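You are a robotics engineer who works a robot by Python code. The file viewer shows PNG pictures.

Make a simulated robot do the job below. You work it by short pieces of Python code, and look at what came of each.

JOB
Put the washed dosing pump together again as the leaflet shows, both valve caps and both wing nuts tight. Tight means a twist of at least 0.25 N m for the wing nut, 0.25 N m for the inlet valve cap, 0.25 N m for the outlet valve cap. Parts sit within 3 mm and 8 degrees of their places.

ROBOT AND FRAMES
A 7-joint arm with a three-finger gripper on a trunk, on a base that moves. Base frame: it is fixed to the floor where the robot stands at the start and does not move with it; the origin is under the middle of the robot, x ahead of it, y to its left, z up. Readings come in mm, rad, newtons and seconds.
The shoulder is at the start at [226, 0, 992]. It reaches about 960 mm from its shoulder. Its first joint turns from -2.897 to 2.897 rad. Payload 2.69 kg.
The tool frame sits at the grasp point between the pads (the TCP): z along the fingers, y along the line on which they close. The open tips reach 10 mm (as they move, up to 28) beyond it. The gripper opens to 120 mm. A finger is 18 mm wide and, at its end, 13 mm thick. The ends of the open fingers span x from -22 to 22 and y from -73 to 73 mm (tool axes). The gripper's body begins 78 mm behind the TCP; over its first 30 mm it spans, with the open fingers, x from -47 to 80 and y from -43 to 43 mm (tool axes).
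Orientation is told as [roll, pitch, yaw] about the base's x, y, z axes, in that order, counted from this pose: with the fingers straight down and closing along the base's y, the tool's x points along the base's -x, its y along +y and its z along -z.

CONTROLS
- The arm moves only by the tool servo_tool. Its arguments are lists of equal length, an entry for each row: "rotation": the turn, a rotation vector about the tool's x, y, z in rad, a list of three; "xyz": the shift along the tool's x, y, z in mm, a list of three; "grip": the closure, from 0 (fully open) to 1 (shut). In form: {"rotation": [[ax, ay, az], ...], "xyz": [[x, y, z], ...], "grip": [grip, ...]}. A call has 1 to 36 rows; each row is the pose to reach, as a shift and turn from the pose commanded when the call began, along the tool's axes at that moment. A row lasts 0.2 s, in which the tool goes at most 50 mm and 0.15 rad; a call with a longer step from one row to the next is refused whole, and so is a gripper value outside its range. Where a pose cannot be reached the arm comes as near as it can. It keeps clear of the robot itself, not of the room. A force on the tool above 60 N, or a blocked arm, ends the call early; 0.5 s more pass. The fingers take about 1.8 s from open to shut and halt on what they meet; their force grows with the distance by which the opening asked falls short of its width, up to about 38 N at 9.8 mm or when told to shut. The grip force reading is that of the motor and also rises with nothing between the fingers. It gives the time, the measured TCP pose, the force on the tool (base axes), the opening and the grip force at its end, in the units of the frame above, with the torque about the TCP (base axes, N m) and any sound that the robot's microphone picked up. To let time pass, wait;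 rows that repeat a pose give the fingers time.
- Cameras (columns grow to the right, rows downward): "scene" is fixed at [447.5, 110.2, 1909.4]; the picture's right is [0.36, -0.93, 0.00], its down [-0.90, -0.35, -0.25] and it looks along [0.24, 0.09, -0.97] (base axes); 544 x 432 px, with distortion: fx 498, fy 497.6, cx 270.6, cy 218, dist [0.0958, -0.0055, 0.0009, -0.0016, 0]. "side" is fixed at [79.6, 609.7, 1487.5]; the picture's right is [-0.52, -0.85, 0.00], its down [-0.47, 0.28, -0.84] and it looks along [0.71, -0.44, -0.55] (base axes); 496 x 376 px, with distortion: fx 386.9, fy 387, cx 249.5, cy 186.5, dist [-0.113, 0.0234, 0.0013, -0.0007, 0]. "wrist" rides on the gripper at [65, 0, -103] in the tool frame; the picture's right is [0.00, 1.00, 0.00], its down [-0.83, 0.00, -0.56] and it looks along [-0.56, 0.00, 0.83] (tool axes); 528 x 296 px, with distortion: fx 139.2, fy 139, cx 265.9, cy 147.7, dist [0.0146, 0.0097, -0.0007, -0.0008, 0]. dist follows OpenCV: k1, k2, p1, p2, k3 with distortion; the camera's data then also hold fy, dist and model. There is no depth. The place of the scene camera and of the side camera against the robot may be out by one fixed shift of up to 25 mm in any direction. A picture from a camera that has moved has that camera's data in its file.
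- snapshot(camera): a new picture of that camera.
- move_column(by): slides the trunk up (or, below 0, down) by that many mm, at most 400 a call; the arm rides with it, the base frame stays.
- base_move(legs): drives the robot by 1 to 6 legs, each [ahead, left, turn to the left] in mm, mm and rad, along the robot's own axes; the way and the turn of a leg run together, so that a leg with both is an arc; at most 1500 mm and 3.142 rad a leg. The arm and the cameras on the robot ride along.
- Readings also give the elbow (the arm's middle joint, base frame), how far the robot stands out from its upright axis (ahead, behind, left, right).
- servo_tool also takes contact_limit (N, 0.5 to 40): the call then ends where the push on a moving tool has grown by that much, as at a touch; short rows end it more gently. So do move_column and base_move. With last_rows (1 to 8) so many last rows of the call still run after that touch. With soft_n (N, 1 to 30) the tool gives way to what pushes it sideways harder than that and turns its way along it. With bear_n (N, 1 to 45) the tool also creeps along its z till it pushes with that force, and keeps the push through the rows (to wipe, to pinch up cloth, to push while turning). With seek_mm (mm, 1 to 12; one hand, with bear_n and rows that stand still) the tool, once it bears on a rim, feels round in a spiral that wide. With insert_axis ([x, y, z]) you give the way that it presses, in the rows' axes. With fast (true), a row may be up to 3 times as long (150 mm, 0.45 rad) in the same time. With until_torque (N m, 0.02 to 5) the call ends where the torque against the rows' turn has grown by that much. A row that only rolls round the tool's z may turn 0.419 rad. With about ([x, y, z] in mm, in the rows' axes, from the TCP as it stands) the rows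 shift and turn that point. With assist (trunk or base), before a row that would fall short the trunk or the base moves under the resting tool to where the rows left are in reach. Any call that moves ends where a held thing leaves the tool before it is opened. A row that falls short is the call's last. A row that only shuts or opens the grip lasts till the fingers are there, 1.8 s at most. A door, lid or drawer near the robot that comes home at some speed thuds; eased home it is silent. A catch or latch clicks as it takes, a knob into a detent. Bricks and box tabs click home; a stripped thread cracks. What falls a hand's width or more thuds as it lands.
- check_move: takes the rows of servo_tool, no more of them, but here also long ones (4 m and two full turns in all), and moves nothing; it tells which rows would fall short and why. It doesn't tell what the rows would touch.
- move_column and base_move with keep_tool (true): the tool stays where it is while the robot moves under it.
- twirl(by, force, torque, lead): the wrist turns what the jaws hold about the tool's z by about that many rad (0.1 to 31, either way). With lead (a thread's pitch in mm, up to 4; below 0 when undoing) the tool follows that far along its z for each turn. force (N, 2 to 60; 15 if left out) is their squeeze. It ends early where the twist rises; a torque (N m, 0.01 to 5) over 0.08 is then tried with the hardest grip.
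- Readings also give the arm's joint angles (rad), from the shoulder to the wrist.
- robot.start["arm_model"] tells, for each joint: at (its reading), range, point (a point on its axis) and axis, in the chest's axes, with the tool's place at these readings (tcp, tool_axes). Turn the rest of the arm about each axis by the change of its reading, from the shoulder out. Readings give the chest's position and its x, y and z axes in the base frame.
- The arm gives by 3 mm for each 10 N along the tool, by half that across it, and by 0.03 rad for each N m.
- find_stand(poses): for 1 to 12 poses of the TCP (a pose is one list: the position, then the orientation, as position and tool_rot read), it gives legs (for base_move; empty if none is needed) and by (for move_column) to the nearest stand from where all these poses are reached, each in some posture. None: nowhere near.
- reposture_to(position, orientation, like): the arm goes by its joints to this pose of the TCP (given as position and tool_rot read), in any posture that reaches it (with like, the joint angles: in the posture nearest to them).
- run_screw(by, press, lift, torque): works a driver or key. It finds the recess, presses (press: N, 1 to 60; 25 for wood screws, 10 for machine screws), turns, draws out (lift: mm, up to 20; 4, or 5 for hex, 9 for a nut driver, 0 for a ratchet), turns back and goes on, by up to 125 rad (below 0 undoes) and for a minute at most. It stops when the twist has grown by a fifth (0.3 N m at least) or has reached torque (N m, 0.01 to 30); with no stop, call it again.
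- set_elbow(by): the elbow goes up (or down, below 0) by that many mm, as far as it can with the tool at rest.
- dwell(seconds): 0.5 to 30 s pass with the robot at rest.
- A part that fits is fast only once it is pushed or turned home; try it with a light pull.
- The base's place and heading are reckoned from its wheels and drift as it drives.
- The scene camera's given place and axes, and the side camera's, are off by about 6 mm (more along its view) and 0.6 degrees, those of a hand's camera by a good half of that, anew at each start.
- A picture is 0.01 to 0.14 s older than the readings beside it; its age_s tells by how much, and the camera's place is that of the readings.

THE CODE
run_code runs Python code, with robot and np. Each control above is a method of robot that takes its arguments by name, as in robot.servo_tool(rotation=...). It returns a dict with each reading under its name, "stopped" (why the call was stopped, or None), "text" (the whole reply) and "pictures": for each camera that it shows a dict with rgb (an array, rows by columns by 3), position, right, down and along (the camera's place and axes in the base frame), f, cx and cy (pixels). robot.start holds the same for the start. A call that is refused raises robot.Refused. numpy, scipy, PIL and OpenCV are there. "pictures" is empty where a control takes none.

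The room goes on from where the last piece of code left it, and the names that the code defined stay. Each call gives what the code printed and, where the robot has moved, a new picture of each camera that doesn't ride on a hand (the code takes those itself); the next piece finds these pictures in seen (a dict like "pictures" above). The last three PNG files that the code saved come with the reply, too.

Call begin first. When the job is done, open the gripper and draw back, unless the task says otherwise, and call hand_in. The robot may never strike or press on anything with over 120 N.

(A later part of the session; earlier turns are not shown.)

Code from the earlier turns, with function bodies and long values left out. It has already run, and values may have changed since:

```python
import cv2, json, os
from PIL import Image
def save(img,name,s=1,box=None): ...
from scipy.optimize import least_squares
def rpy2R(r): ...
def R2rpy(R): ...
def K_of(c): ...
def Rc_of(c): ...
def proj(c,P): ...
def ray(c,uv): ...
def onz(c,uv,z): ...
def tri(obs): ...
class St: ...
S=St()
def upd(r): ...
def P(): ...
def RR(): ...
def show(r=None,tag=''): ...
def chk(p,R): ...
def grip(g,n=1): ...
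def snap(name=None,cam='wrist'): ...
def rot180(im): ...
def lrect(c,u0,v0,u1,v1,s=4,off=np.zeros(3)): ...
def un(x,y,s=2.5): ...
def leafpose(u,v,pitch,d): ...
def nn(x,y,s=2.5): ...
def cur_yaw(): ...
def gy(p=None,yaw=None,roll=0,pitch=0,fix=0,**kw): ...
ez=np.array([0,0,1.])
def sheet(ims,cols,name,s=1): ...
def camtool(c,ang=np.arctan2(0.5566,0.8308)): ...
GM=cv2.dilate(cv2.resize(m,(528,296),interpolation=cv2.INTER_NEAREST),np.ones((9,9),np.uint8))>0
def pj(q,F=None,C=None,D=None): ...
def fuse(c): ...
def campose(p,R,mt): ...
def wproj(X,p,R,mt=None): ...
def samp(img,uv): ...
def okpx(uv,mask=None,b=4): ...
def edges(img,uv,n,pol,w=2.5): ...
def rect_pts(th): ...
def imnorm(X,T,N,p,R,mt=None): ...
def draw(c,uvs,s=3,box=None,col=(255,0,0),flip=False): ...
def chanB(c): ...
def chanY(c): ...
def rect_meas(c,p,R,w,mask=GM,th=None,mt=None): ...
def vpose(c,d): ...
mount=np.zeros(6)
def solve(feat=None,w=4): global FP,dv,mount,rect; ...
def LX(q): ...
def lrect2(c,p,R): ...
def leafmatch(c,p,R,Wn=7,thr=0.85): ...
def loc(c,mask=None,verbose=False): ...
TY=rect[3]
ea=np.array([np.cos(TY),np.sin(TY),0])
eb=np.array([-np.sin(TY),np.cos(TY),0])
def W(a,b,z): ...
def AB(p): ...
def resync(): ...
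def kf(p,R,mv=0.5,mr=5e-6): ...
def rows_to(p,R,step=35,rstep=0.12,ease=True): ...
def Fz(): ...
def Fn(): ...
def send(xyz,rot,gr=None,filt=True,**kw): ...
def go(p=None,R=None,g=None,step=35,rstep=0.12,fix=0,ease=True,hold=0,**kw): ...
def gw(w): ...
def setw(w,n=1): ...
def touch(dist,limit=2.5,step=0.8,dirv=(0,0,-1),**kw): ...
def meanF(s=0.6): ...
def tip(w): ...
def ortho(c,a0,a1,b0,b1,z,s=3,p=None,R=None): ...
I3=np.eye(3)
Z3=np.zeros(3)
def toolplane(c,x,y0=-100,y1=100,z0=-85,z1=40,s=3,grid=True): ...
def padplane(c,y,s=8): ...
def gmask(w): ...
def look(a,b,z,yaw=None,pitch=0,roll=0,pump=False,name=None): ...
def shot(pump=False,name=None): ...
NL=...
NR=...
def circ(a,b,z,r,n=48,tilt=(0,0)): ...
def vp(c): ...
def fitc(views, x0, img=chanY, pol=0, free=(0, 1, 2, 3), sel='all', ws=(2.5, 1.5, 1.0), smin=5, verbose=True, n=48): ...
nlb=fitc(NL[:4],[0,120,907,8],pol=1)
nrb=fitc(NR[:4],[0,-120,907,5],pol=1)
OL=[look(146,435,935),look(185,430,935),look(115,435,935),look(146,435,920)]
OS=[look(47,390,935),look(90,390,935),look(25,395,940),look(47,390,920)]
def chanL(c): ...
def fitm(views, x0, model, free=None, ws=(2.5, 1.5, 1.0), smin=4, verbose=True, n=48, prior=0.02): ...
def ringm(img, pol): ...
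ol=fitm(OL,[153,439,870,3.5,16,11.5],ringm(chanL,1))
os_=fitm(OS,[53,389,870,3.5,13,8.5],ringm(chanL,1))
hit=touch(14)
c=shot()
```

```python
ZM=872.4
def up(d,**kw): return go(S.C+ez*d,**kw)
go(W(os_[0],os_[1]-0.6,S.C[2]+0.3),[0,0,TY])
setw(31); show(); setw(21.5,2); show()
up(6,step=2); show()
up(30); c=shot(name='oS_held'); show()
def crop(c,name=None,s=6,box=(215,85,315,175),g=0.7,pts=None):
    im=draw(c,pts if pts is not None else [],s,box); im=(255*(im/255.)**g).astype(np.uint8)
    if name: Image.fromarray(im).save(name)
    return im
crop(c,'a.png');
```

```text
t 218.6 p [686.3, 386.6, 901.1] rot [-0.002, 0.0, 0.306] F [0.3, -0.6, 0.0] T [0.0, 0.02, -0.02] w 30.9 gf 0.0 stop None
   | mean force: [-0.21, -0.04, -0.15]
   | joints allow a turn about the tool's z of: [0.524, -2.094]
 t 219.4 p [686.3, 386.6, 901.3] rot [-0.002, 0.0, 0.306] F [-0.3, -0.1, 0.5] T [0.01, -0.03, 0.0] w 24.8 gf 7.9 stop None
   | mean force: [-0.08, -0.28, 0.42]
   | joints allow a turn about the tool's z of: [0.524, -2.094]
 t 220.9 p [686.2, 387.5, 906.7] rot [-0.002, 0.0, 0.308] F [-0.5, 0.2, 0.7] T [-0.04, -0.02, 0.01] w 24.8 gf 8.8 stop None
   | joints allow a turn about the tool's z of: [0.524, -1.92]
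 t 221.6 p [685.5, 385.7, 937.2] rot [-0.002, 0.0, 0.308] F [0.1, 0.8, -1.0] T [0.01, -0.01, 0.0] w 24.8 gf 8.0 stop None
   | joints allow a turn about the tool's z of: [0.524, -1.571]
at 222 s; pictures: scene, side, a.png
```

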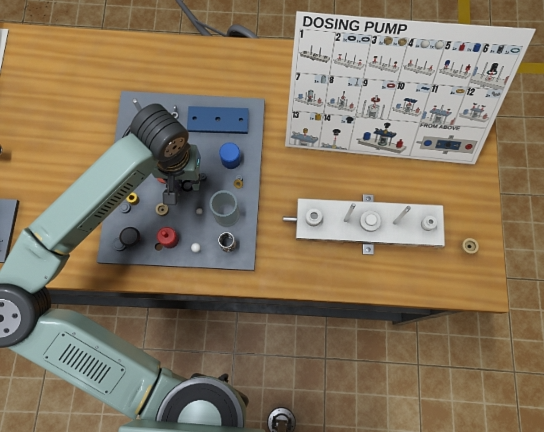

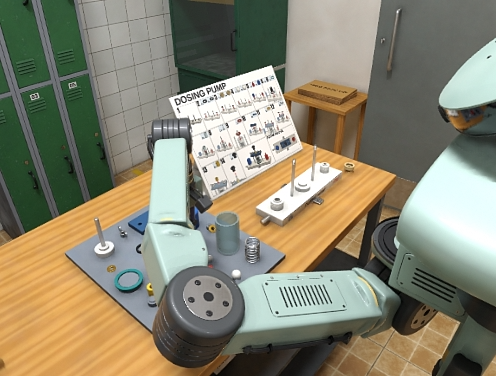

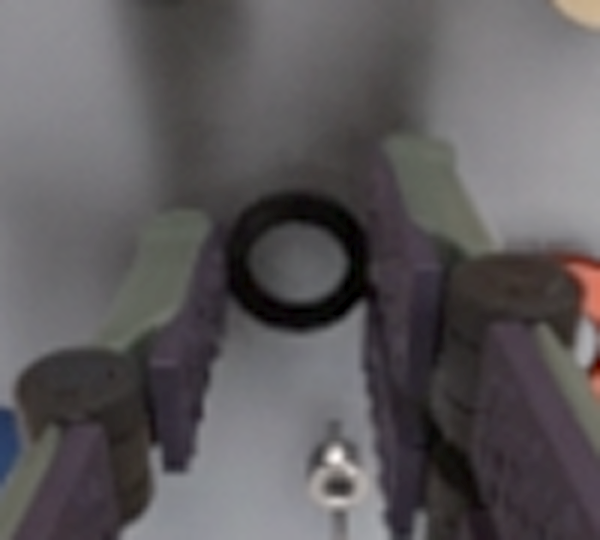

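```python
ZS=1045
def travel(a,b,z=None,yaw=None,zs=None,**kw):
    zs=zs or ZS; q=AB(S.C)
    if q[2]<zs-1: 
        r=go(W(q[0],q[1],zs)); assert not r['stopped'],r['stopped']
    r=gy(W(a,b,zs),TY if yaw is None else yaw,**kw); assert not r['stopped'],r['stopped']
    if z is not None:
        r=gy(W(a,b,z),TY if yaw is None else yaw); assert not r['stopped'],r['stopped']
def lightmask(c,m=1):
    # tight gripper mask
    w=c['w']; M=np.zeros((296*4,528*4),np.uint8); t=tip(w); h=w/2
    def hull(pts): cv2.fillConvexPoly(M,cv2.convexHull(np.round((wproj(np.array(pts,float),Z3,I3)+0.5)*4).astype(np.int32)),1)
    for sg,xs in((1,(-22,22)),(-1,(-9,9))):
        hull([(x,sg*y+0.6,z) for x in xs for y in(h,h+13) for z in(t,t-45)])
        hull([(x,sg*y+0.6,z) for x in xs for y in(h+5,h+22) for z in(t-43,t-60)]+[(x,sg*y,-80) for x in xs for y in(20,40)])
    M=cv2.resize(M,(528,296),interpolation=cv2.INTER_AREA); M[208:]=1
    return cv2.dilate(M,np.ones((2*m+1,2*m+1),np.uint8))>0
def held(c,dz,rest,model,free=(0,1),xy=(0,0),**kw):
    # returns offset (tool frame) of the part's reference point, dz below the TCP
    p,R=vp(c); c2=dict(c); c2['mask']=lightmask(c)
    q=AB(p+R@np.array([xy[0],xy[1],dz]))
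    x=fitm([c2],list(q)+list(rest),model,free=free,**kw)
    return R.T@(W(*x[:3])-p),x
NRc=np.array([-0.55,-120.15]); NLc=np.array([-0.55,120.15])
travel(NRc[0],NRc[1],965); c=shot(True); 
o,x=held(c,28.3,os_[3:],ringm(chanL,1)); print(o)
o2,x2=held(c,28.3,os_[3:],ringm(chanL,1),free=(0,1,4,5)); print(o2)
go(W(NRc[0],NRc[1],945)); c=shot(True); o,x=held(c,28.3,os_[3:],ringm(chanL,1)); print(o, 'tcp',AB(c['p']),AB(S.C))
def cpts(c,*circs): 
    p,R=vp(c); return [wproj(circ(*e,n=24)[0],p,R) for e in circs]
crop(c,'a.png',8,pts=cpts(c,(x[0],x[1],x[2]+3.5,12.8),(*NRc,909.1,5),(*NRc,906.2,14)));
```

```text
fit [  -1.06 -118.98  936.93    3.49   12.81    8.55] n 67 med 0.35
[-0.034  0.281 28.3  ]
fit [  -0.87 -118.31  936.93    3.49   12.11    9.22] n 83 med 0.2
[-0.221  0.947 28.301]
fit [   1.33 -119.18  916.37    3.49   12.81    8.55] n 75 med 0.22
[-0.389  0.895 28.3  ] tcp [   1.017 -120.107  944.67 ] [  -0.278 -120.006  945.029]
at 231 s; pictures: scene, side, a.png
```

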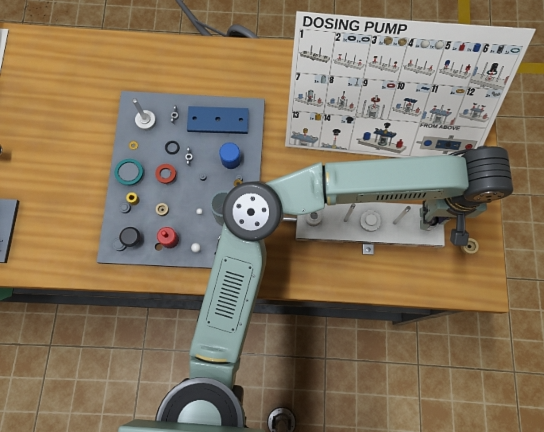

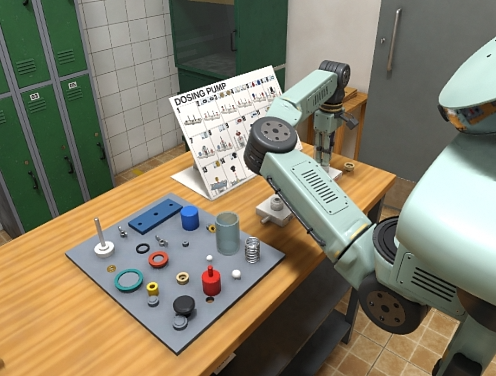

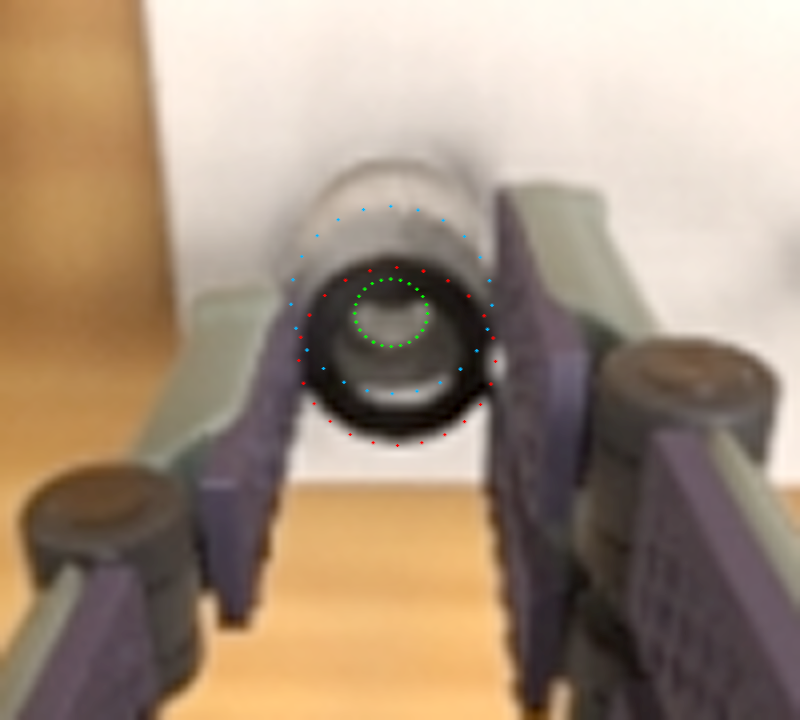

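```python
def align(tab,off,z=None,n=3,tol=0.3,R=None):
    # bring the held part's reference point over tab (a,b); returns last error
    R=S.CR if R is None else R
    if z is not None: go([S.C[0],S.C[1],z],R,hold=1,step=10)
    for i in range(n+1):
        c=shot(True); pt=AB(c['p']+c['Rr']@off); e=np.array(tab)-pt[:2]
        print('  align: part',pt.round(2),'err',e.round(2),'rpy',(R2rpy(c['Rr'])*1000).round(1))
        if np.linalg.norm(e)<tol or i==n: break
        go(S.C+0.85*(e[0]*ea+e[1]*eb),R,hold=1,filt=False)
    return c
RV=rpy2R([0,0,TY])
off=np.array([-0.2,0.9,28.3])
c=align(NRc,off,940.5,R=RV)
hit=touch(9,limit=2,step=0.6); c=shot(True); print(hit,'ring bottom',AB(c['p']+c['Rr']@off)); show()
crop(c,'a.png',8,pts=cpts(c,(*NRc,909.1,5),(*NRc,909.1,7.5)));
```

```text
align: part [   0.11 -119.72  912.17] err [-0.66 -0.43] rpy [  3.8   2.6 317.8]
  align: part [  -0.6  -119.89  912.89] err [ 0.05 -0.26] rpy [  1.5   2.3 317.9]
True ring bottom [  -0.73  -120.63   906.234]
 t 234.6 p [792.6, -116.4, 934.1] rot [0.001, 0.002, 0.315] F [-0.4, -1.0, -0.1] T [0.03, 0.02, 0.03] w 24.4 gf 8.3 stop stopped in row 12: the force on the tool changed by as much as was asked; the commanded pose now lies on the row's line, as far along as the tool got
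   | joints allow a turn about the tool's z of: [1.396, -4.712]
   | stopped in row 12: the force on the tool changed by as much as was asked; the commanded pose now lies on the row's line, as far along as the tool got
at 235 s; pictures: scene, side, a.png
```

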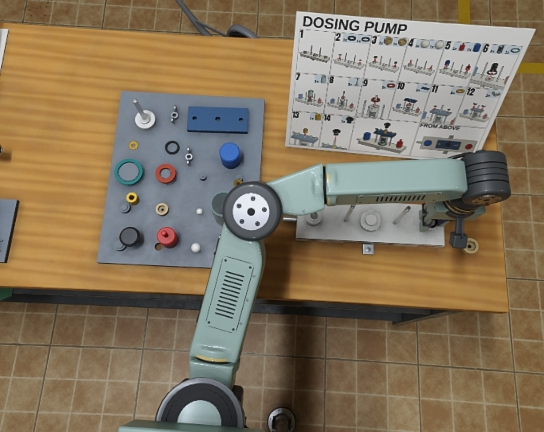

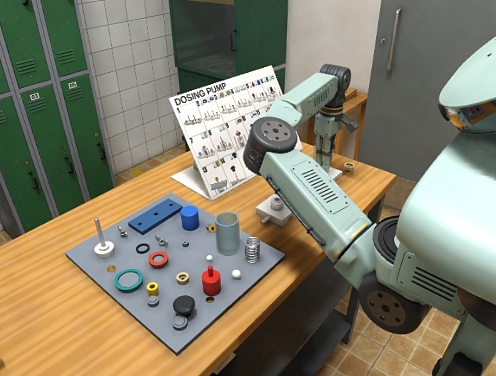

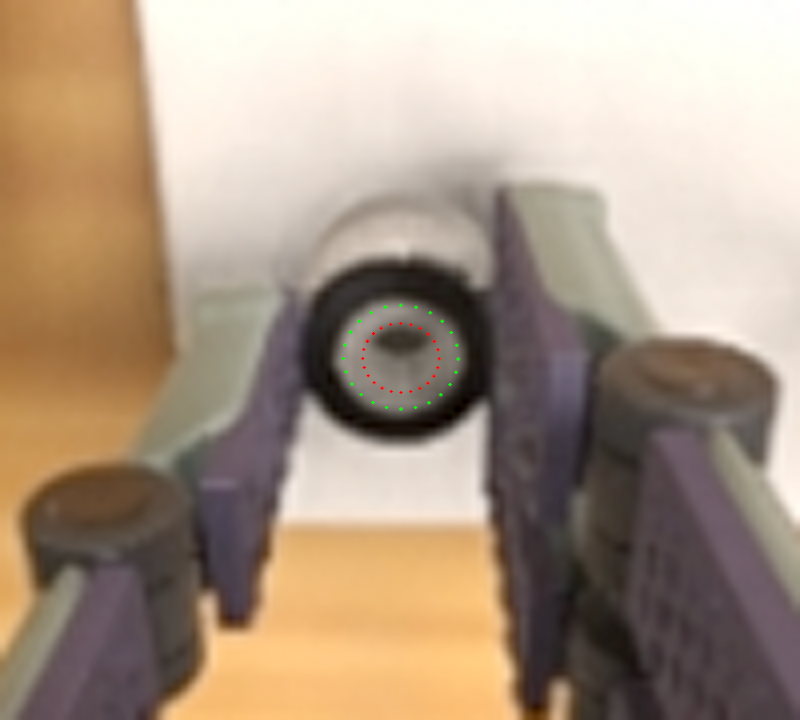

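```python
setw(36); up(10,step=5); setw(60); c=look(NRc[0]+20,NRc[1],950,pump=True)
ims=[ortho(c,-25,25,-145,-95,909,7)]
fitm([c],[*NRc,906.2,3.5,12.8,8.5],ringm(chanY,1),free=(0,1))
travel(ol[0],ol[1],925); setw(44); go(W(ol[0],ol[1],908),RV); c=shot(); c['mask']=lightmask(c); x=fitm([c],[ol[0],ol[1],ZM,3.5,15.8,11.5],ringm(chanL,1),free=(0,1))
go(W(x[0],x[1]-0.6,905),RV)
hit=touch(9); print(hit,S.C[2]-tip(44))
go(W(x[0],x[1]-0.6,S.C[2]+0.4),RV)
setw(37); setw(27.5,2); show()
up(6,step=2); up(30); c=shot(); show()
ims.append(crop(c,None,5,(230,95,300,165))); sheet(ims,2,'a.png')
o,x=held(c,28.3,[3.5,15.8,11.5],ringm(chanL,1)); print(o)
```

```text
fit [  -0.14 -120.62  906.2     3.5    12.8     8.5 ] n 98 med 0.16
fit [151.   440.63 872.4    3.5   15.8   11.5 ] n 98 med 0.11
True 872.1881657788817
 t 252.6 p [764.4, 465.4, 900.2] rot [0.001, 0.0, 0.313] F [-0.7, 0.4, -0.8] T [-0.01, -0.02, -0.02] w 31.1 gf 10.9 stop None
   | mean force: [-0.06, -0.28, 0.13]
   | joints allow a turn about the tool's z of: [0.349, -5.76]
 t 254.9 p [764.5, 463.4, 936.2] rot [0.001, 0.0, 0.313] F [-0.3, -0.3, 0.5] T [-0.02, -0.03, 0.0] w 31.1 gf 10.7 stop None
   | joints allow a turn about the tool's z of: [0.349, -5.76]
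fit [151.56 440.96 908.06   3.5   15.8   11.5 ] n 86 med 0.37
[-0.159  1.111 28.301]
at 255 s; pictures: scene, side, a.png
```

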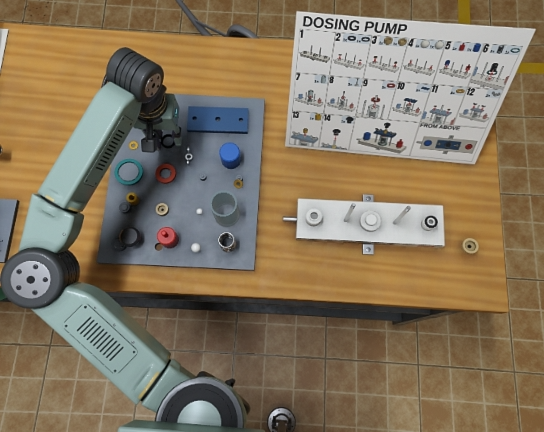

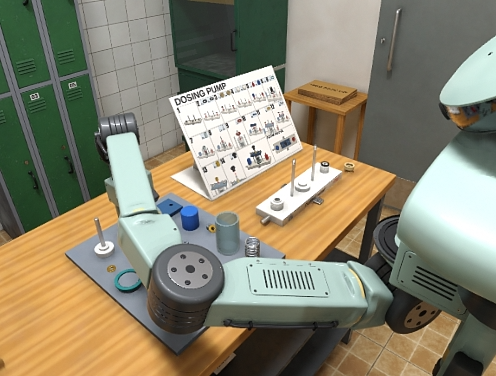

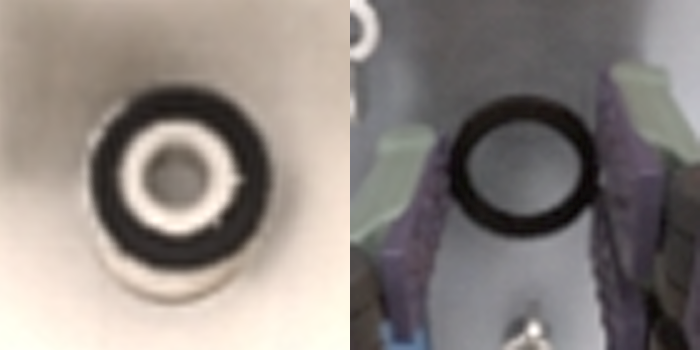

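```python
travel(NLc[0],NLc[1],965); c=shot(True)
def ringt(img,pol): # x: a,b,z0,h,ro,ri,tilt_a,tilt_b
    return lambda x:[e+((x[6],x[7]),) for e in ringm(img,pol)(x)]
o,x=held(c,28.3,[3.5,15.8,11.5,0,0],ringt(chanY,1),free=(0,1,4,5)); print(o)
o2,x2=held(c,28.3,[3.5,15.8,11.5,0,0],ringt(chanY,1),free=(0,1,4,5,6)); print(o2)
crop(c,'a.png',8,pts=cpts(c,(x[0],x[1],x[2]+3.5,x[4]),(x[0],x[1],x[2]+3.5,x[5])));
```

```text
fit [ -0.95 121.47 938.86   3.5   15.89  11.7    0.     0.  ] n 87 med 0.1
[-0.208  1.135 28.302]
fit [ -0.92 121.47 938.86   3.5   15.96  11.74  -0.01   0.  ] n 88 med 0.1
[-0.232  1.142 28.302]
at 262 s; pictures: scene, side, a.png
```

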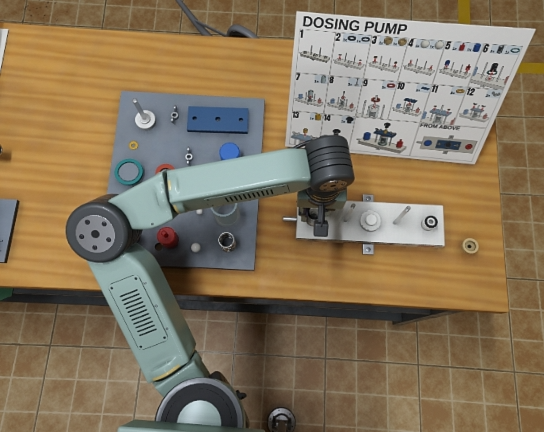

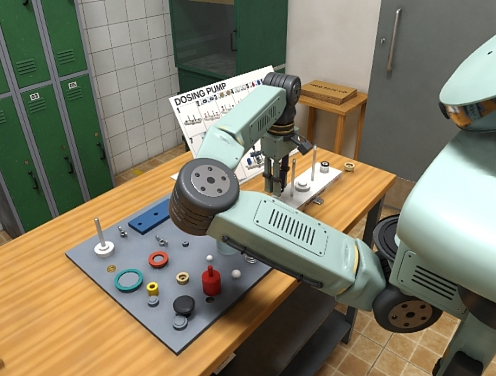

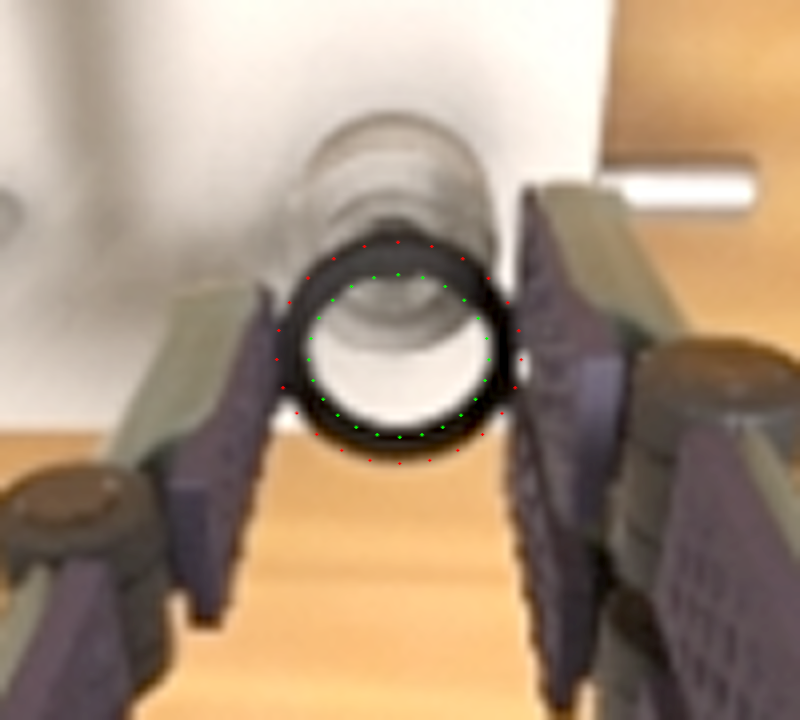

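```python
off=o
c=align(NLc,off,940.5,R=RV)
hit=touch(9,limit=2,step=0.6); c=shot(True); q=AB(c['p']+c['Rr']@off); print(hit,'ring bottom',q)
ims=[crop(c,None,5,(230,95,300,165))]
if hit and q[2]<907.2:
    setw(42); up(10,step=5); setw(60); c=look(NLc[0]+20,NLc[1],950,pump=True)
    ims.append(ortho(c,-25,25,95,145,909,7)); fitm([c],[*NLc,906.2,3.5,15.9,11.7],ringm(chanY,1),free=(0,1))
sheet(ims,2,'a.png'); show()
```

```text
align: part [ -0.75 120.26 912.04] err [ 0.2  -0.11] rpy [  1.7   0.7 315.8]
True ring bottom [ -0.838 121.015 908.1  ]
 t 265.7 p [718.7, 113.0, 937.3] rot [0.001, 0.002, 0.312] F [0.2, 0.1, 0.4] T [0.0, -0.03, 0.01] w 31.1 gf 10.3 stop stopped in row 9: the force on the tool changed by as much as was asked; the commanded pose now lies on the row's line, as far along as the tool got
   | joints allow a turn about the tool's z of: [1.222, -4.887]
   | stopped in row 9: the force on the tool changed by as much as was asked; the commanded pose now lies on the row's line, as far along as the tool got
at 266 s; pictures: scene, side, a.png
```

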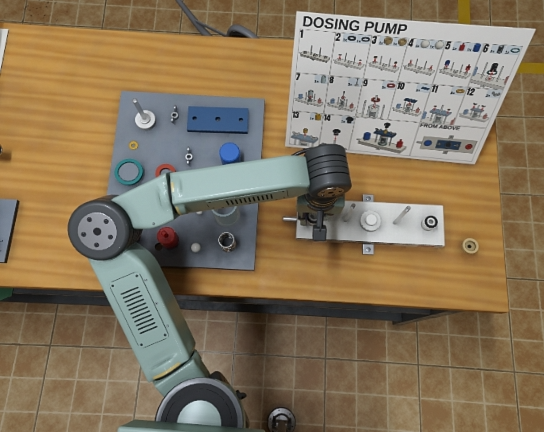

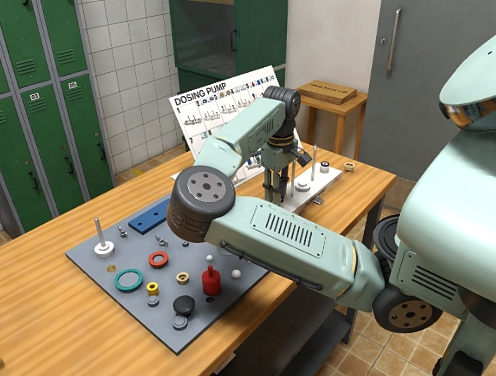

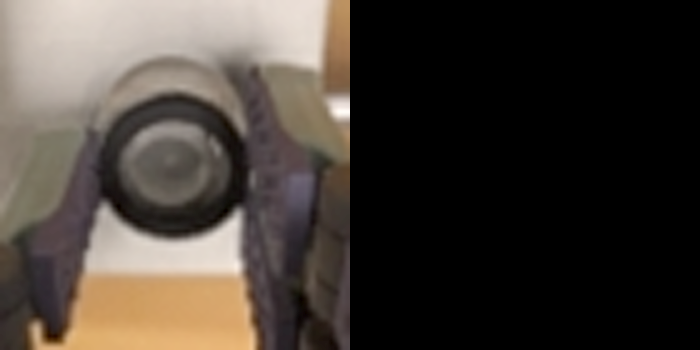

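```python
def part(off):
    c=shot(True); return c,AB(c['p']+c['Rr']@off)
go(S.C+ez*1.5-eb*0.9+ea*0.2,filt=False,hold=1); c,q=part(off); print(q)
hit=touch(7,limit=2,step=0.6); c,q=part(off); print(hit,'ring bottom',q)
ims=[crop(c,None,5,(230,95,300,165))]
if hit and q[2]<907.2:
    setw(42); up(10,step=5); setw(60); c=look(NLc[0]+20,NLc[1],950,pump=True)
    ims.append(ortho(c,-25,25,95,145,909,7)); fitm([c],[*NLc,906.2,3.5,15.9,11.7],ringm(chanY,1),free=(0,1))
sheet(ims,2,'a.png'); show()
```

```text
[ -0.767 119.965 908.807]
True ring bottom [ -0.753 119.503 907.996]
 t 267.6 p [718.6, 110.7, 936.6] rot [0.001, 0.002, 0.312] F [0.3, 0.5, -0.6] T [-0.04, -0.04, -0.02] w 31.1 gf 11.1 stop stopped in row 5: the force on the tool changed by as much as was asked; the commanded pose now lies on the row's line, as far along as the tool got
   | joints allow a turn about the tool's z of: [1.222, -4.887]
   | stopped in row 5: the force on the tool changed by as much as was asked; the commanded pose now lies on the row's line, as far along as the tool got
at 268 s; pictures: scene, side, a.png
```

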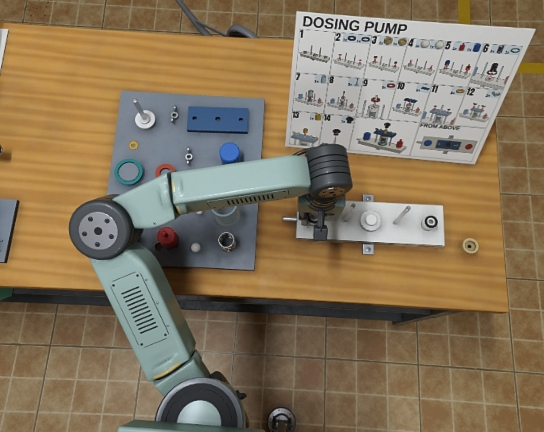

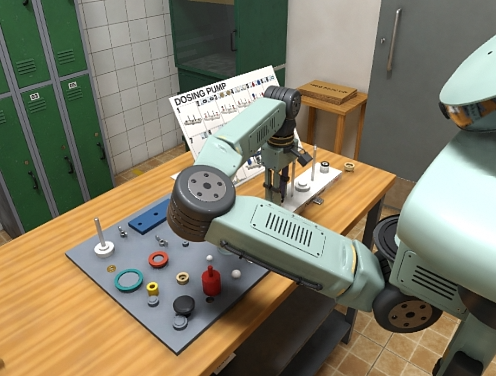

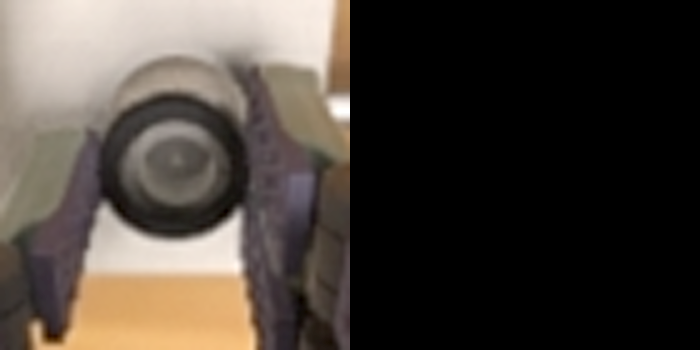

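```python
c2=dict(c); c2['mask']=lightmask(c)
xb=fitc([c2],[*NLc,909.1,7.9],pol=1,free=(0,1),ws=(1.5,1,1),smin=3)
o,x=held(c,28.3,[3.5,15.9,11.7,0,0],ringt(chanY,1),free=(0,1,4,5),ws=(1.5,1,1)); print(o)
sheet([crop(c,None,14,(240,105,290,155),pts=cpts(c,(x[0],x[1],x[2]+3.5,x[4]),(x[0],x[1],x[2]+3.5,x[5]),(*xb[:3],7.9),(*xb[:3],10.5))),crop(c,None,14,(240,105,290,155))],2,'a.png')
```

```text
fit [ -0.24 120.1  909.1    7.9 ] n 22 med 0.14
fit [ -0.79 119.68 908.     3.5   16.19  11.51   0.     0.  ] n 78 med 0.18
[-0.174  1.311 28.301]
at 268 s; pictures: a.png
```

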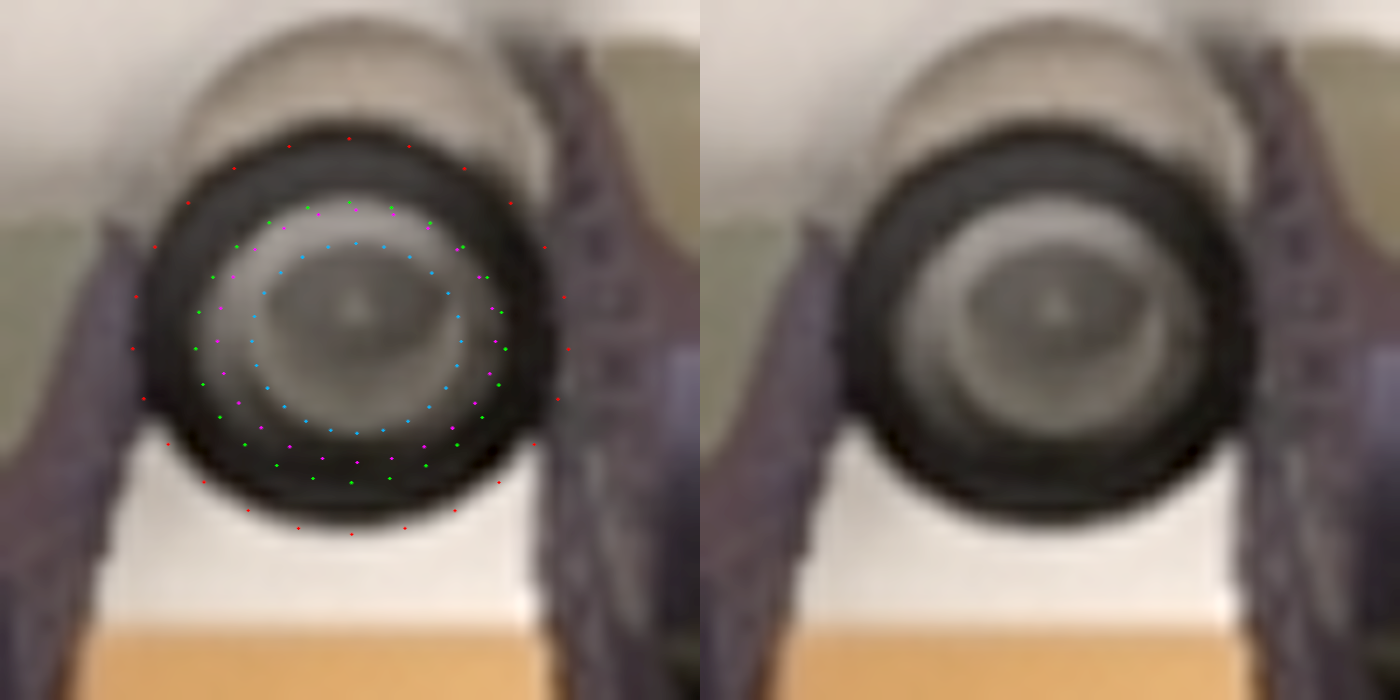

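```python
def rel_ring():
    c,q=part(off); c2=dict(c); c2['mask']=lightmask(c)
    xb=fitc([c2],[*NLc,909.1,7.9],pol=1,free=(0,1),ws=(1.5,1,1),smin=3,verbose=False); print('ring',q.round(2),'bore',xb[:2].round(2)); return c,q,xb
go(S.C+ez*1.5+eb*0.5+ea*0.8,filt=False,hold=1); c,q,xb=rel_ring()
hit=touch(7,limit=2,step=0.6); c,q,xb=rel_ring()
ims=[crop(c,None,5,(230,95,300,165))]
if hit and q[2]<907.2:
    setw(42); up(10,step=5); setw(60); c=look(NLc[0]+20,NLc[1],950,pump=True)
    ims.append(ortho(c,-25,25,95,145,909,7)); fitm([c],[*NLc,906.2,3.5,15.9,11.7],ringm(chanY,1),free=(0,1))
sheet(ims,2,'a.png'); show()
```

```text
ring [ -0.77 119.61 908.83] bore [ -0.35 120.25]
ring [ -0.44 120.59 907.47] bore [ -0.22 120.11]
 t 269.8 p [719.0, 113.3, 937.1] rot [0.0, 0.002, 0.312] F [-0.3, 0.1, -0.3] T [-0.01, -0.03, -0.01] w 30.4 gf 10.9 stop stopped in row 6: the force on the tool changed by as much as was asked; the commanded pose now lies on the row's line, as far along as the tool got
   | joints allow a turn about the tool's z of: [1.222, -4.887]
   | stopped in row 6: the force on the tool changed by as much as was asked; the commanded pose now lies on the row's line, as far along as the tool got
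at 270 s; pictures: scene, side, a.png
```

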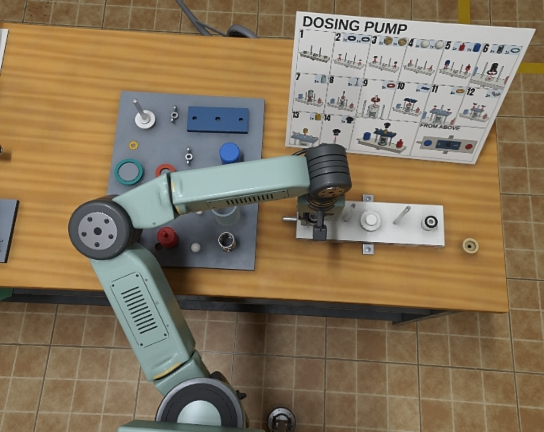

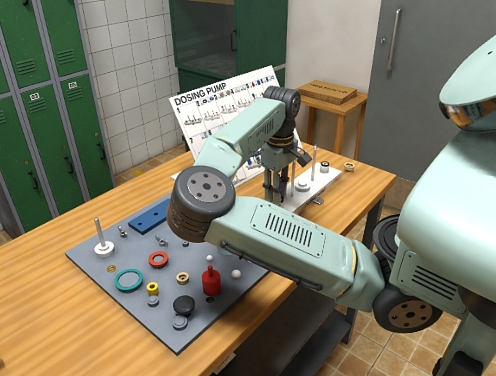

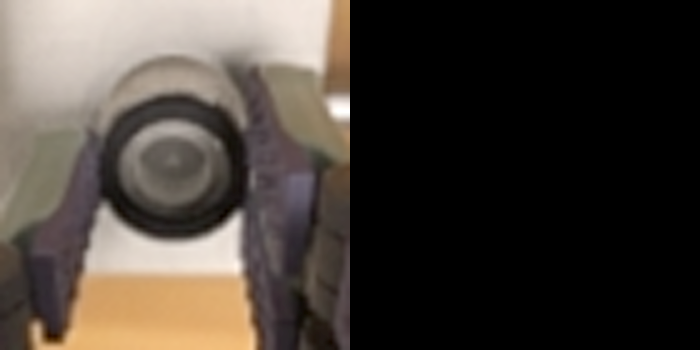

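```python
print('z loc',c['p'][2],'fused',c['p0'][2])
def rel_ring(gap):
    c=shot(False); c2=dict(c); c2['mask']=lightmask(c)
    o,x=held(c,28.3,[3.5,15.9,11.7,0,0],ringt(chanY,1),free=(0,1,4,5,6),ws=(1.5,1,1),verbose=True)
    xb=fitc([c2],[x[0]+0.5,x[1],x[2]-gap,7.9],pol=1,free=(0,1),ws=(1.5,1,1),smin=3); print('z',c['p'][2],'off',o,'bore-ring',(xb[:2]-x[:2]).round(2)); return c,x,xb
c,x,xb=rel_ring(0)
sheet([crop(c,None,14,(240,105,290,155),pts=cpts(c,(x[0],x[1],x[2]+3.5,x[4]),(x[0],x[1],x[2],x[5]),(*xb[:3],7.9),(*xb[:3],10.5))),crop(c,None,14,(240,105,290,155),g=0.5)],2,'a.png')
```

```text
z loc 935.770631697608 fused 936.1768064572232
fit [ -0.29 121.11 907.88   3.5   16.18  11.84   0.02   0.  ] n 84 med 0.12
fit [  0.44 120.6  907.88   7.9 ] n 22 med 0.11
z 936.1768064572232 off [-0.372  1.231 28.3  ] bore-ring [ 0.73 -0.5 ]
at 270 s; pictures: a.png
```

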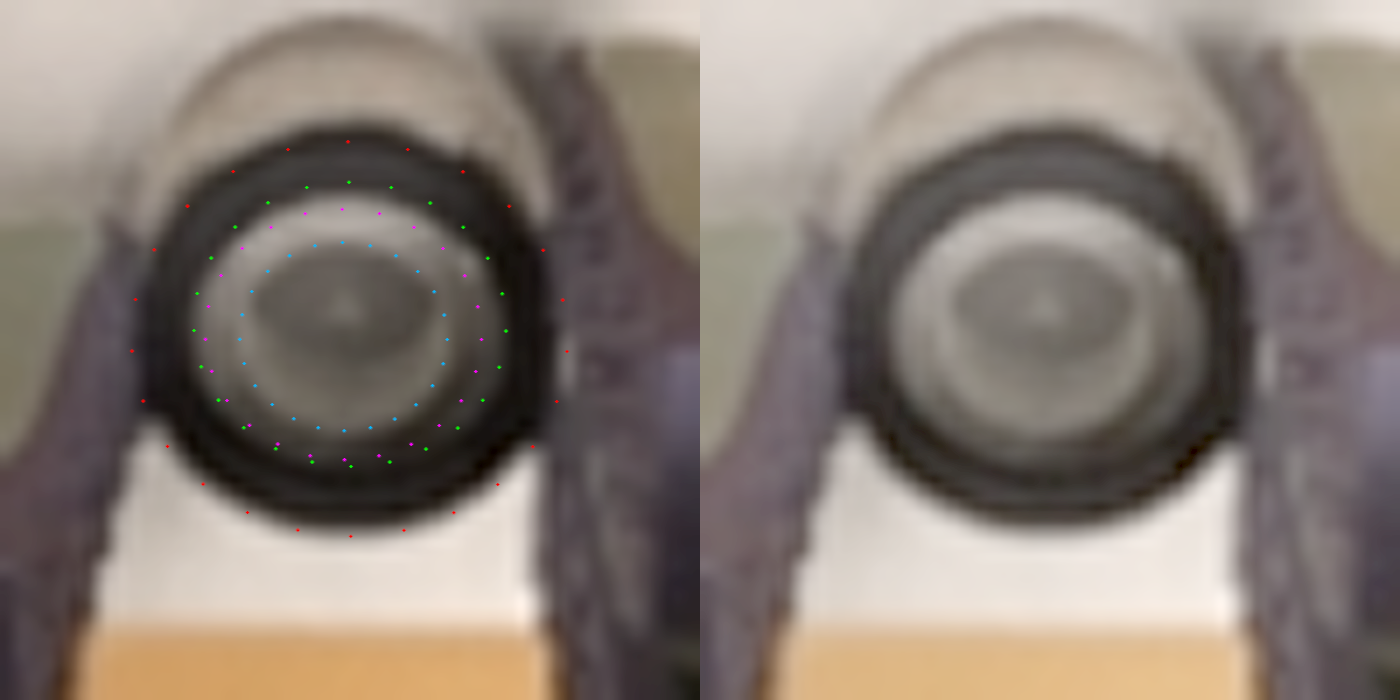

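```python
go(S.C+ez*2-eb*0.5+ea*0.8,filt=False,hold=1); c,x,xb=rel_ring(1.2)
hit=touch(8,limit=2,step=0.6); c,q=part(off); print(hit,q,c['p0'][2]); show()
ims=[crop(c,None,5,(230,95,300,165))]
if hit and c['p0'][2]<935.2:
    setw(42); up(10,step=5); setw(60); c=look(NLc[0]+20,NLc[1],950,pump=True)
    ims.append(ortho(c,-25,25,95,145,909,7)); fitm([c],[*NLc,906.2,3.5,15.9,11.7],ringm(chanY,1),free=(0,1))
else: c,x,xb=rel_ring(0)
sheet(ims,2,'a.png')
```

```text
fit [  0.58 121.   909.89   3.5   15.84  11.74   0.05   0.  ] n 84 med 0.07
fit [  0.05 120.5  908.69   7.9 ] n 21 med 0.09
z 938.1880151443759 off [-0.357  1.183 28.3  ] bore-ring [-0.52 -0.51]
True [  0.381 119.43  907.96 ] 935.9608954004875
 t 272.0 p [720.0, 111.8, 936.4] rot [0.001, 0.002, 0.312] F [-0.7, -0.3, -0.5] T [0.03, 0.01, -0.02] w 30.4 gf 10.0 stop stopped in row 6: the force on the tool changed by as much as was asked; the commanded pose now lies on the row's line, as far along as the tool got
   | joints allow a turn about the tool's z of: [1.222, -4.887]
   | stopped in row 6: the force on the tool changed by as much as was asked; the commanded pose now lies on the row's line, as far along as the tool got
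fit [  0.25 119.73 907.66   3.5   15.9   11.61  -0.01   0.  ] n 85 med 0.09
fit [ -0.35 119.58 907.66   7.9 ] n 22 med 0.18
z 935.9608954004875 off [-0.675  1.306 28.301] bore-ring [-0.59 -0.15]
at 272 s; pictures: scene, side, a.png
```

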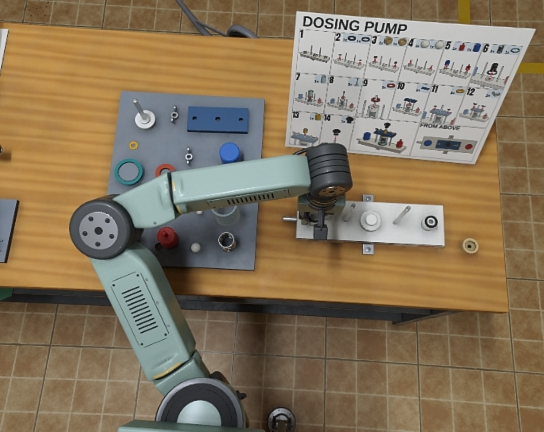

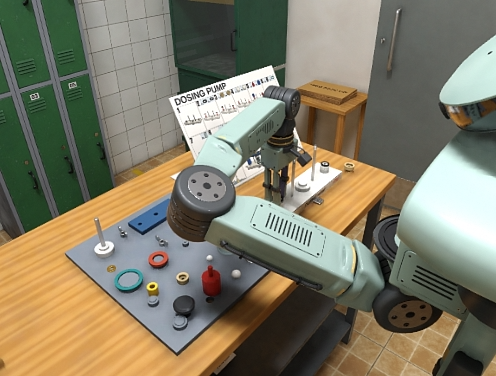

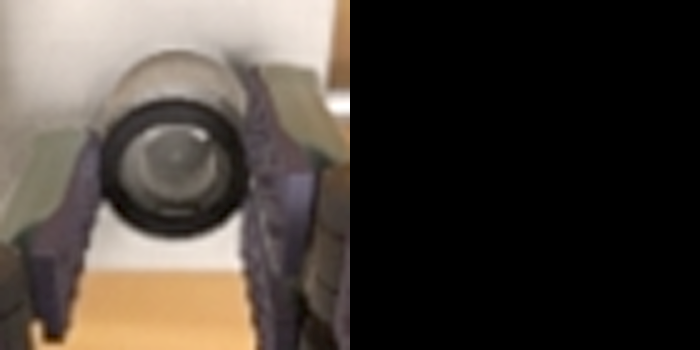

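```python
def nudge(d,n=2):
    d=S.CR.T@(d[0]*ea+d[1]*eb+d[2]*ez)
    return send([list(map(float,d*min(1,(i+1)/n))) for i in range(n+2)],[[0,0,0]]*(n+2),filt=False)
def mF():
    import re
    m=re.search(r'mean force[^:]*: \[(.*?)\]',S.r['text'])
    f=np.array([float(v) for v in m.group(1).split(',')]) if m else np.array(S.r['wrist_force'])
    return np.array([f@ea,f@eb,f[2]])
for d in [(0,0,-1.0),(-0.4,-0.1,0),(-0.4,0,0),(-0.3,0,0)]:
    nudge(d); c,x,xb=rel_ring(0); print(d,'F',mF(),S.r['gripper_width'])
sheet([crop(c,None,12,(240,105,290,155),g=0.5)],1,'a.png')
```

```text
fit [  0.23 119.68 907.14   3.5   15.89  11.58  -0.01   0.  ] n 85 med 0.1
fit [ -0.33 119.71 907.14   7.9 ] n 22 med 0.12
z 935.4408842087835 off [-0.663  1.304 28.301] bore-ring [-0.56  0.02]
(0, 0, -1.0) F [0.508 0.108 2.48 ] 30.4
fit [  0.04 119.66 907.14   3.5   15.91  11.59  -0.01   0.  ] n 85 med 0.09
fit [ -0.52 119.4  907.14   7.9 ] n 21 med 0.23
z 935.4392702900764 off [-0.679  1.316 28.301] bore-ring [-0.56 -0.25]
(-0.4, -0.1, 0) F [ 0.701 -0.627  2.62 ] 30.4
fit [  0.83 119.48 907.53   3.5   16.09  11.71  -0.05   0.  ] n 85 med 0.08
fit [  0.63 119.35 907.53   7.9 ] n 21 med 0.19
z 935.827005332359 off [-0.801  1.198 28.302] bore-ring [-0.2  -0.13]
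(-0.4, 0, 0) F [1.568 0.132 2.75 ] 30.4
fit [  1.17 119.47 907.42   3.5   16.09  11.7   -0.04   0.  ] n 85 med 0.07
fit [  0.97 119.88 907.42   7.9 ] n 21 med 0.06
z 935.7228767101435 off [-0.789  1.2   28.302] bore-ring [-0.2   0.41]
(-0.3, 0, 0) F [ 2.098 -0.177  2.47 ] 30.4
at 276 s; pictures: scene, side, a.png
```

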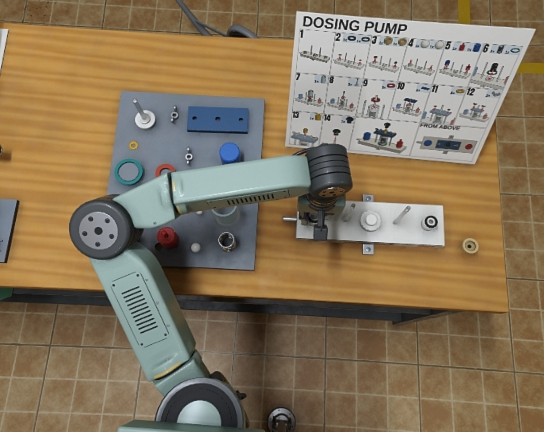

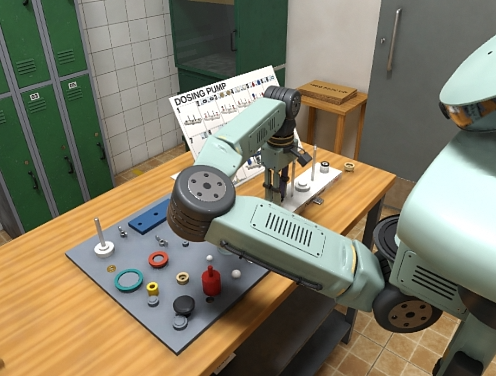

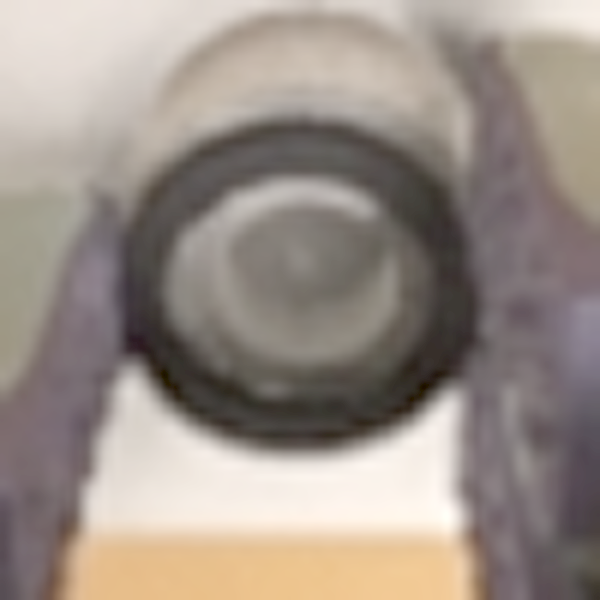

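```python
nudge((1.0,0,1.0)); nudge((0,0,12),4); resync(); setw(25,2); show()
c=shot(True); o,x=held(c,27.4,[3.5,15.9,11.7,0,0],ringt(chanY,1),free=(0,1,4,5,6)); print(o)
def settle(tab,off,z,h=6,n=5,tol=0.22,meas=None):
    # identical approaches from h above down to z; corrects the lateral command between tries
    base=np.array([S.C[0],S.C[1],0.]); R=S.CR
    for i in range(n):
        go(base+ez*(z+h),R,filt=False,step=4,ease=False); go(base+ez*z,R,filt=False,step=1.5,ease=False,hold=1)
        if meas is None:
            c,q=part(off); e=np.array(tab)-q[:2]
        else: c,q,e=meas()
        print('  settle: part',q.round(2),'err',e.round(2),'F',S.r['wrist_force'])
        if np.linalg.norm(e)<tol or i==n-1: break
        base=base+0.9*(e[0]*ea+e[1]*eb)
    return c,e
off=o
c,e=settle(NLc+[0.1,0],off,938.0)
c,x,xb=rel_ring(c['p'][2]-936.4)
sheet([crop(c,None,12,(240,105,290,155),g=0.5)],1,'a.png')
```

```text
t 278.9 p [718.9, 112.9, 949.4] rot [0.001, 0.002, 0.312] F [0.1, -0.4, 0.8] T [0.0, 0.03, 0.02] w 30.4 gf 18.1 stop None
   | mean force: [0.02, -0.01, 0.14]
   | joints allow a turn about the tool's z of: [1.222, -4.887]
fit [ -0.4  119.77 920.85   3.5   16.15  11.7   -0.07   0.  ] n 82 med 0.09
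[-0.41   1.202 27.401]
  settle: part [  1.39 119.68 910.26] err [-1.84  0.47] F [-0.8, -0.1, -0.6]
  settle: part [ -0.75 119.82 911.22] err [0.3  0.33] F [0.7, -0.6, 0.2]
  settle: part [ -0.52 120.53 910.13] err [ 0.07 -0.38] F [0.0, 0.6, -0.8]
  settle: part [  0.41 120.62 909.92] err [-0.86 -0.47] F [0.3, -0.1, -0.1]
  settle: part [ -0.84 120.29 910.16] err [ 0.39 -0.14] F [0.7, -0.4, 0.0]
fit [ -1.03 120.53 909.67   3.5   16.51  11.8   -0.09   0.  ] n 82 med 0.11
fit [ -0.57 120.2  908.5    7.9 ] n 20 med 0.04
z 937.9653293575764 off [-0.786  1.42  28.301] bore-ring [ 0.47 -0.33]
at 288 s; pictures: scene, side, a.png
```

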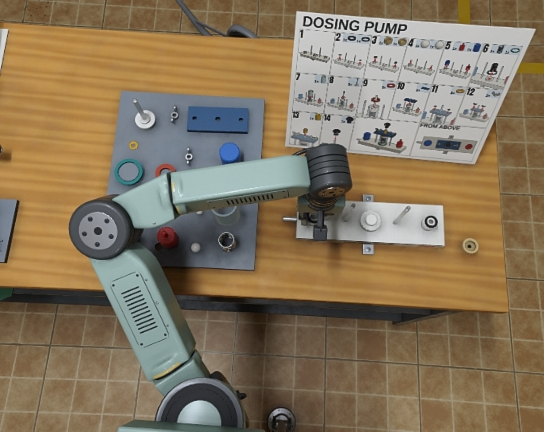

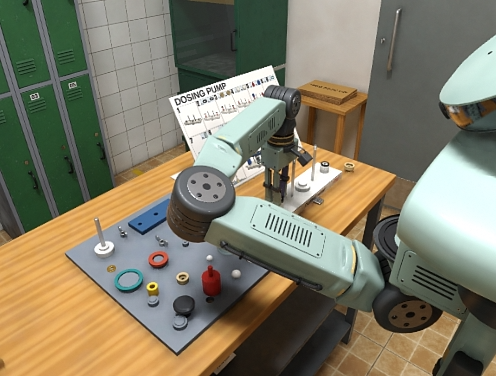

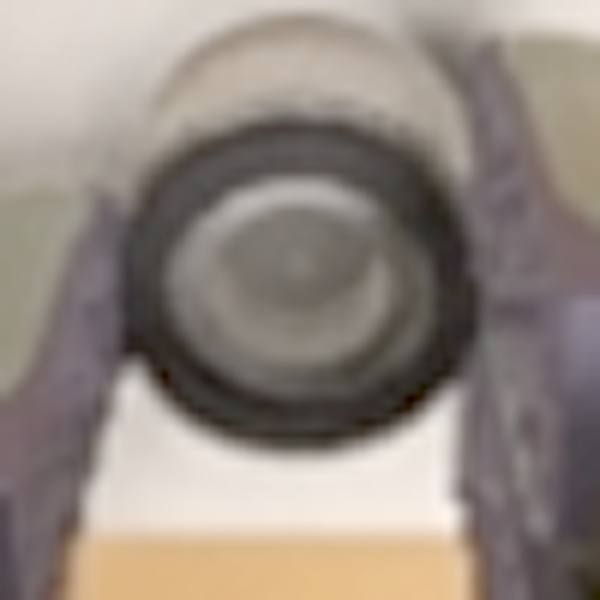

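```python
nudge((1.2,-0.2,0)); c,q=part(off); print(q)
hit=touch(6,limit=1.5,step=0.5); c,q=part(off); print(hit,q,c['p0'][2])
if c['p0'][2]>935:
    nudge((0,0,0.4)); print(mF())
    for i in range(8):
        nudge((-0.4,0,0),1); f=mF(); c,q=part(off); print(f,q)
        if f[0]>1.3: break
    hit=touch(5,limit=3,step=0.5); c,q=part(off); print(hit,q,c['p0'][2])
show()
sheet([crop(c,None,12,(240,105,290,155),g=0.5)],1,'a.png')
```

```text
[  0.155 120.476 909.86 ]
True [ -0.429 119.302 909.577] 937.2848469704877
[0.03  0.158 0.2  ]
[ 0.234 -0.055  1.18 ] [ -0.682 119.404 908.879]
[ 0.593 -0.214  1.31 ] [ -0.751 119.401 908.851]
[ 0.791 -0.867  0.03 ] [ -0.596 120.123 908.942]
[ 2.606 -0.394  0.12 ] [ -0.664 120.179 908.684]
True [ -0.503 120.099 908.25 ] 936.3194979032983
 t 296.2 p [718.4, 112.9, 936.8] rot [0.0, -0.008, 0.316] F [3.5, 0.0, -0.3] T [0.0, -0.08, 0.02] w 30.4 gf 18.0 stop stopped in row 5: the force on the tool changed by as much as was asked; the commanded pose now lies on the row's line, as far along as the tool got
   | joints allow a turn about the tool's z of: [1.222, -4.712]
   | stopped in row 5: the force on the tool changed by as much as was asked; the commanded pose now lies on the row's line, as far along as the tool got
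at 296 s; pictures: scene, side, a.png
```

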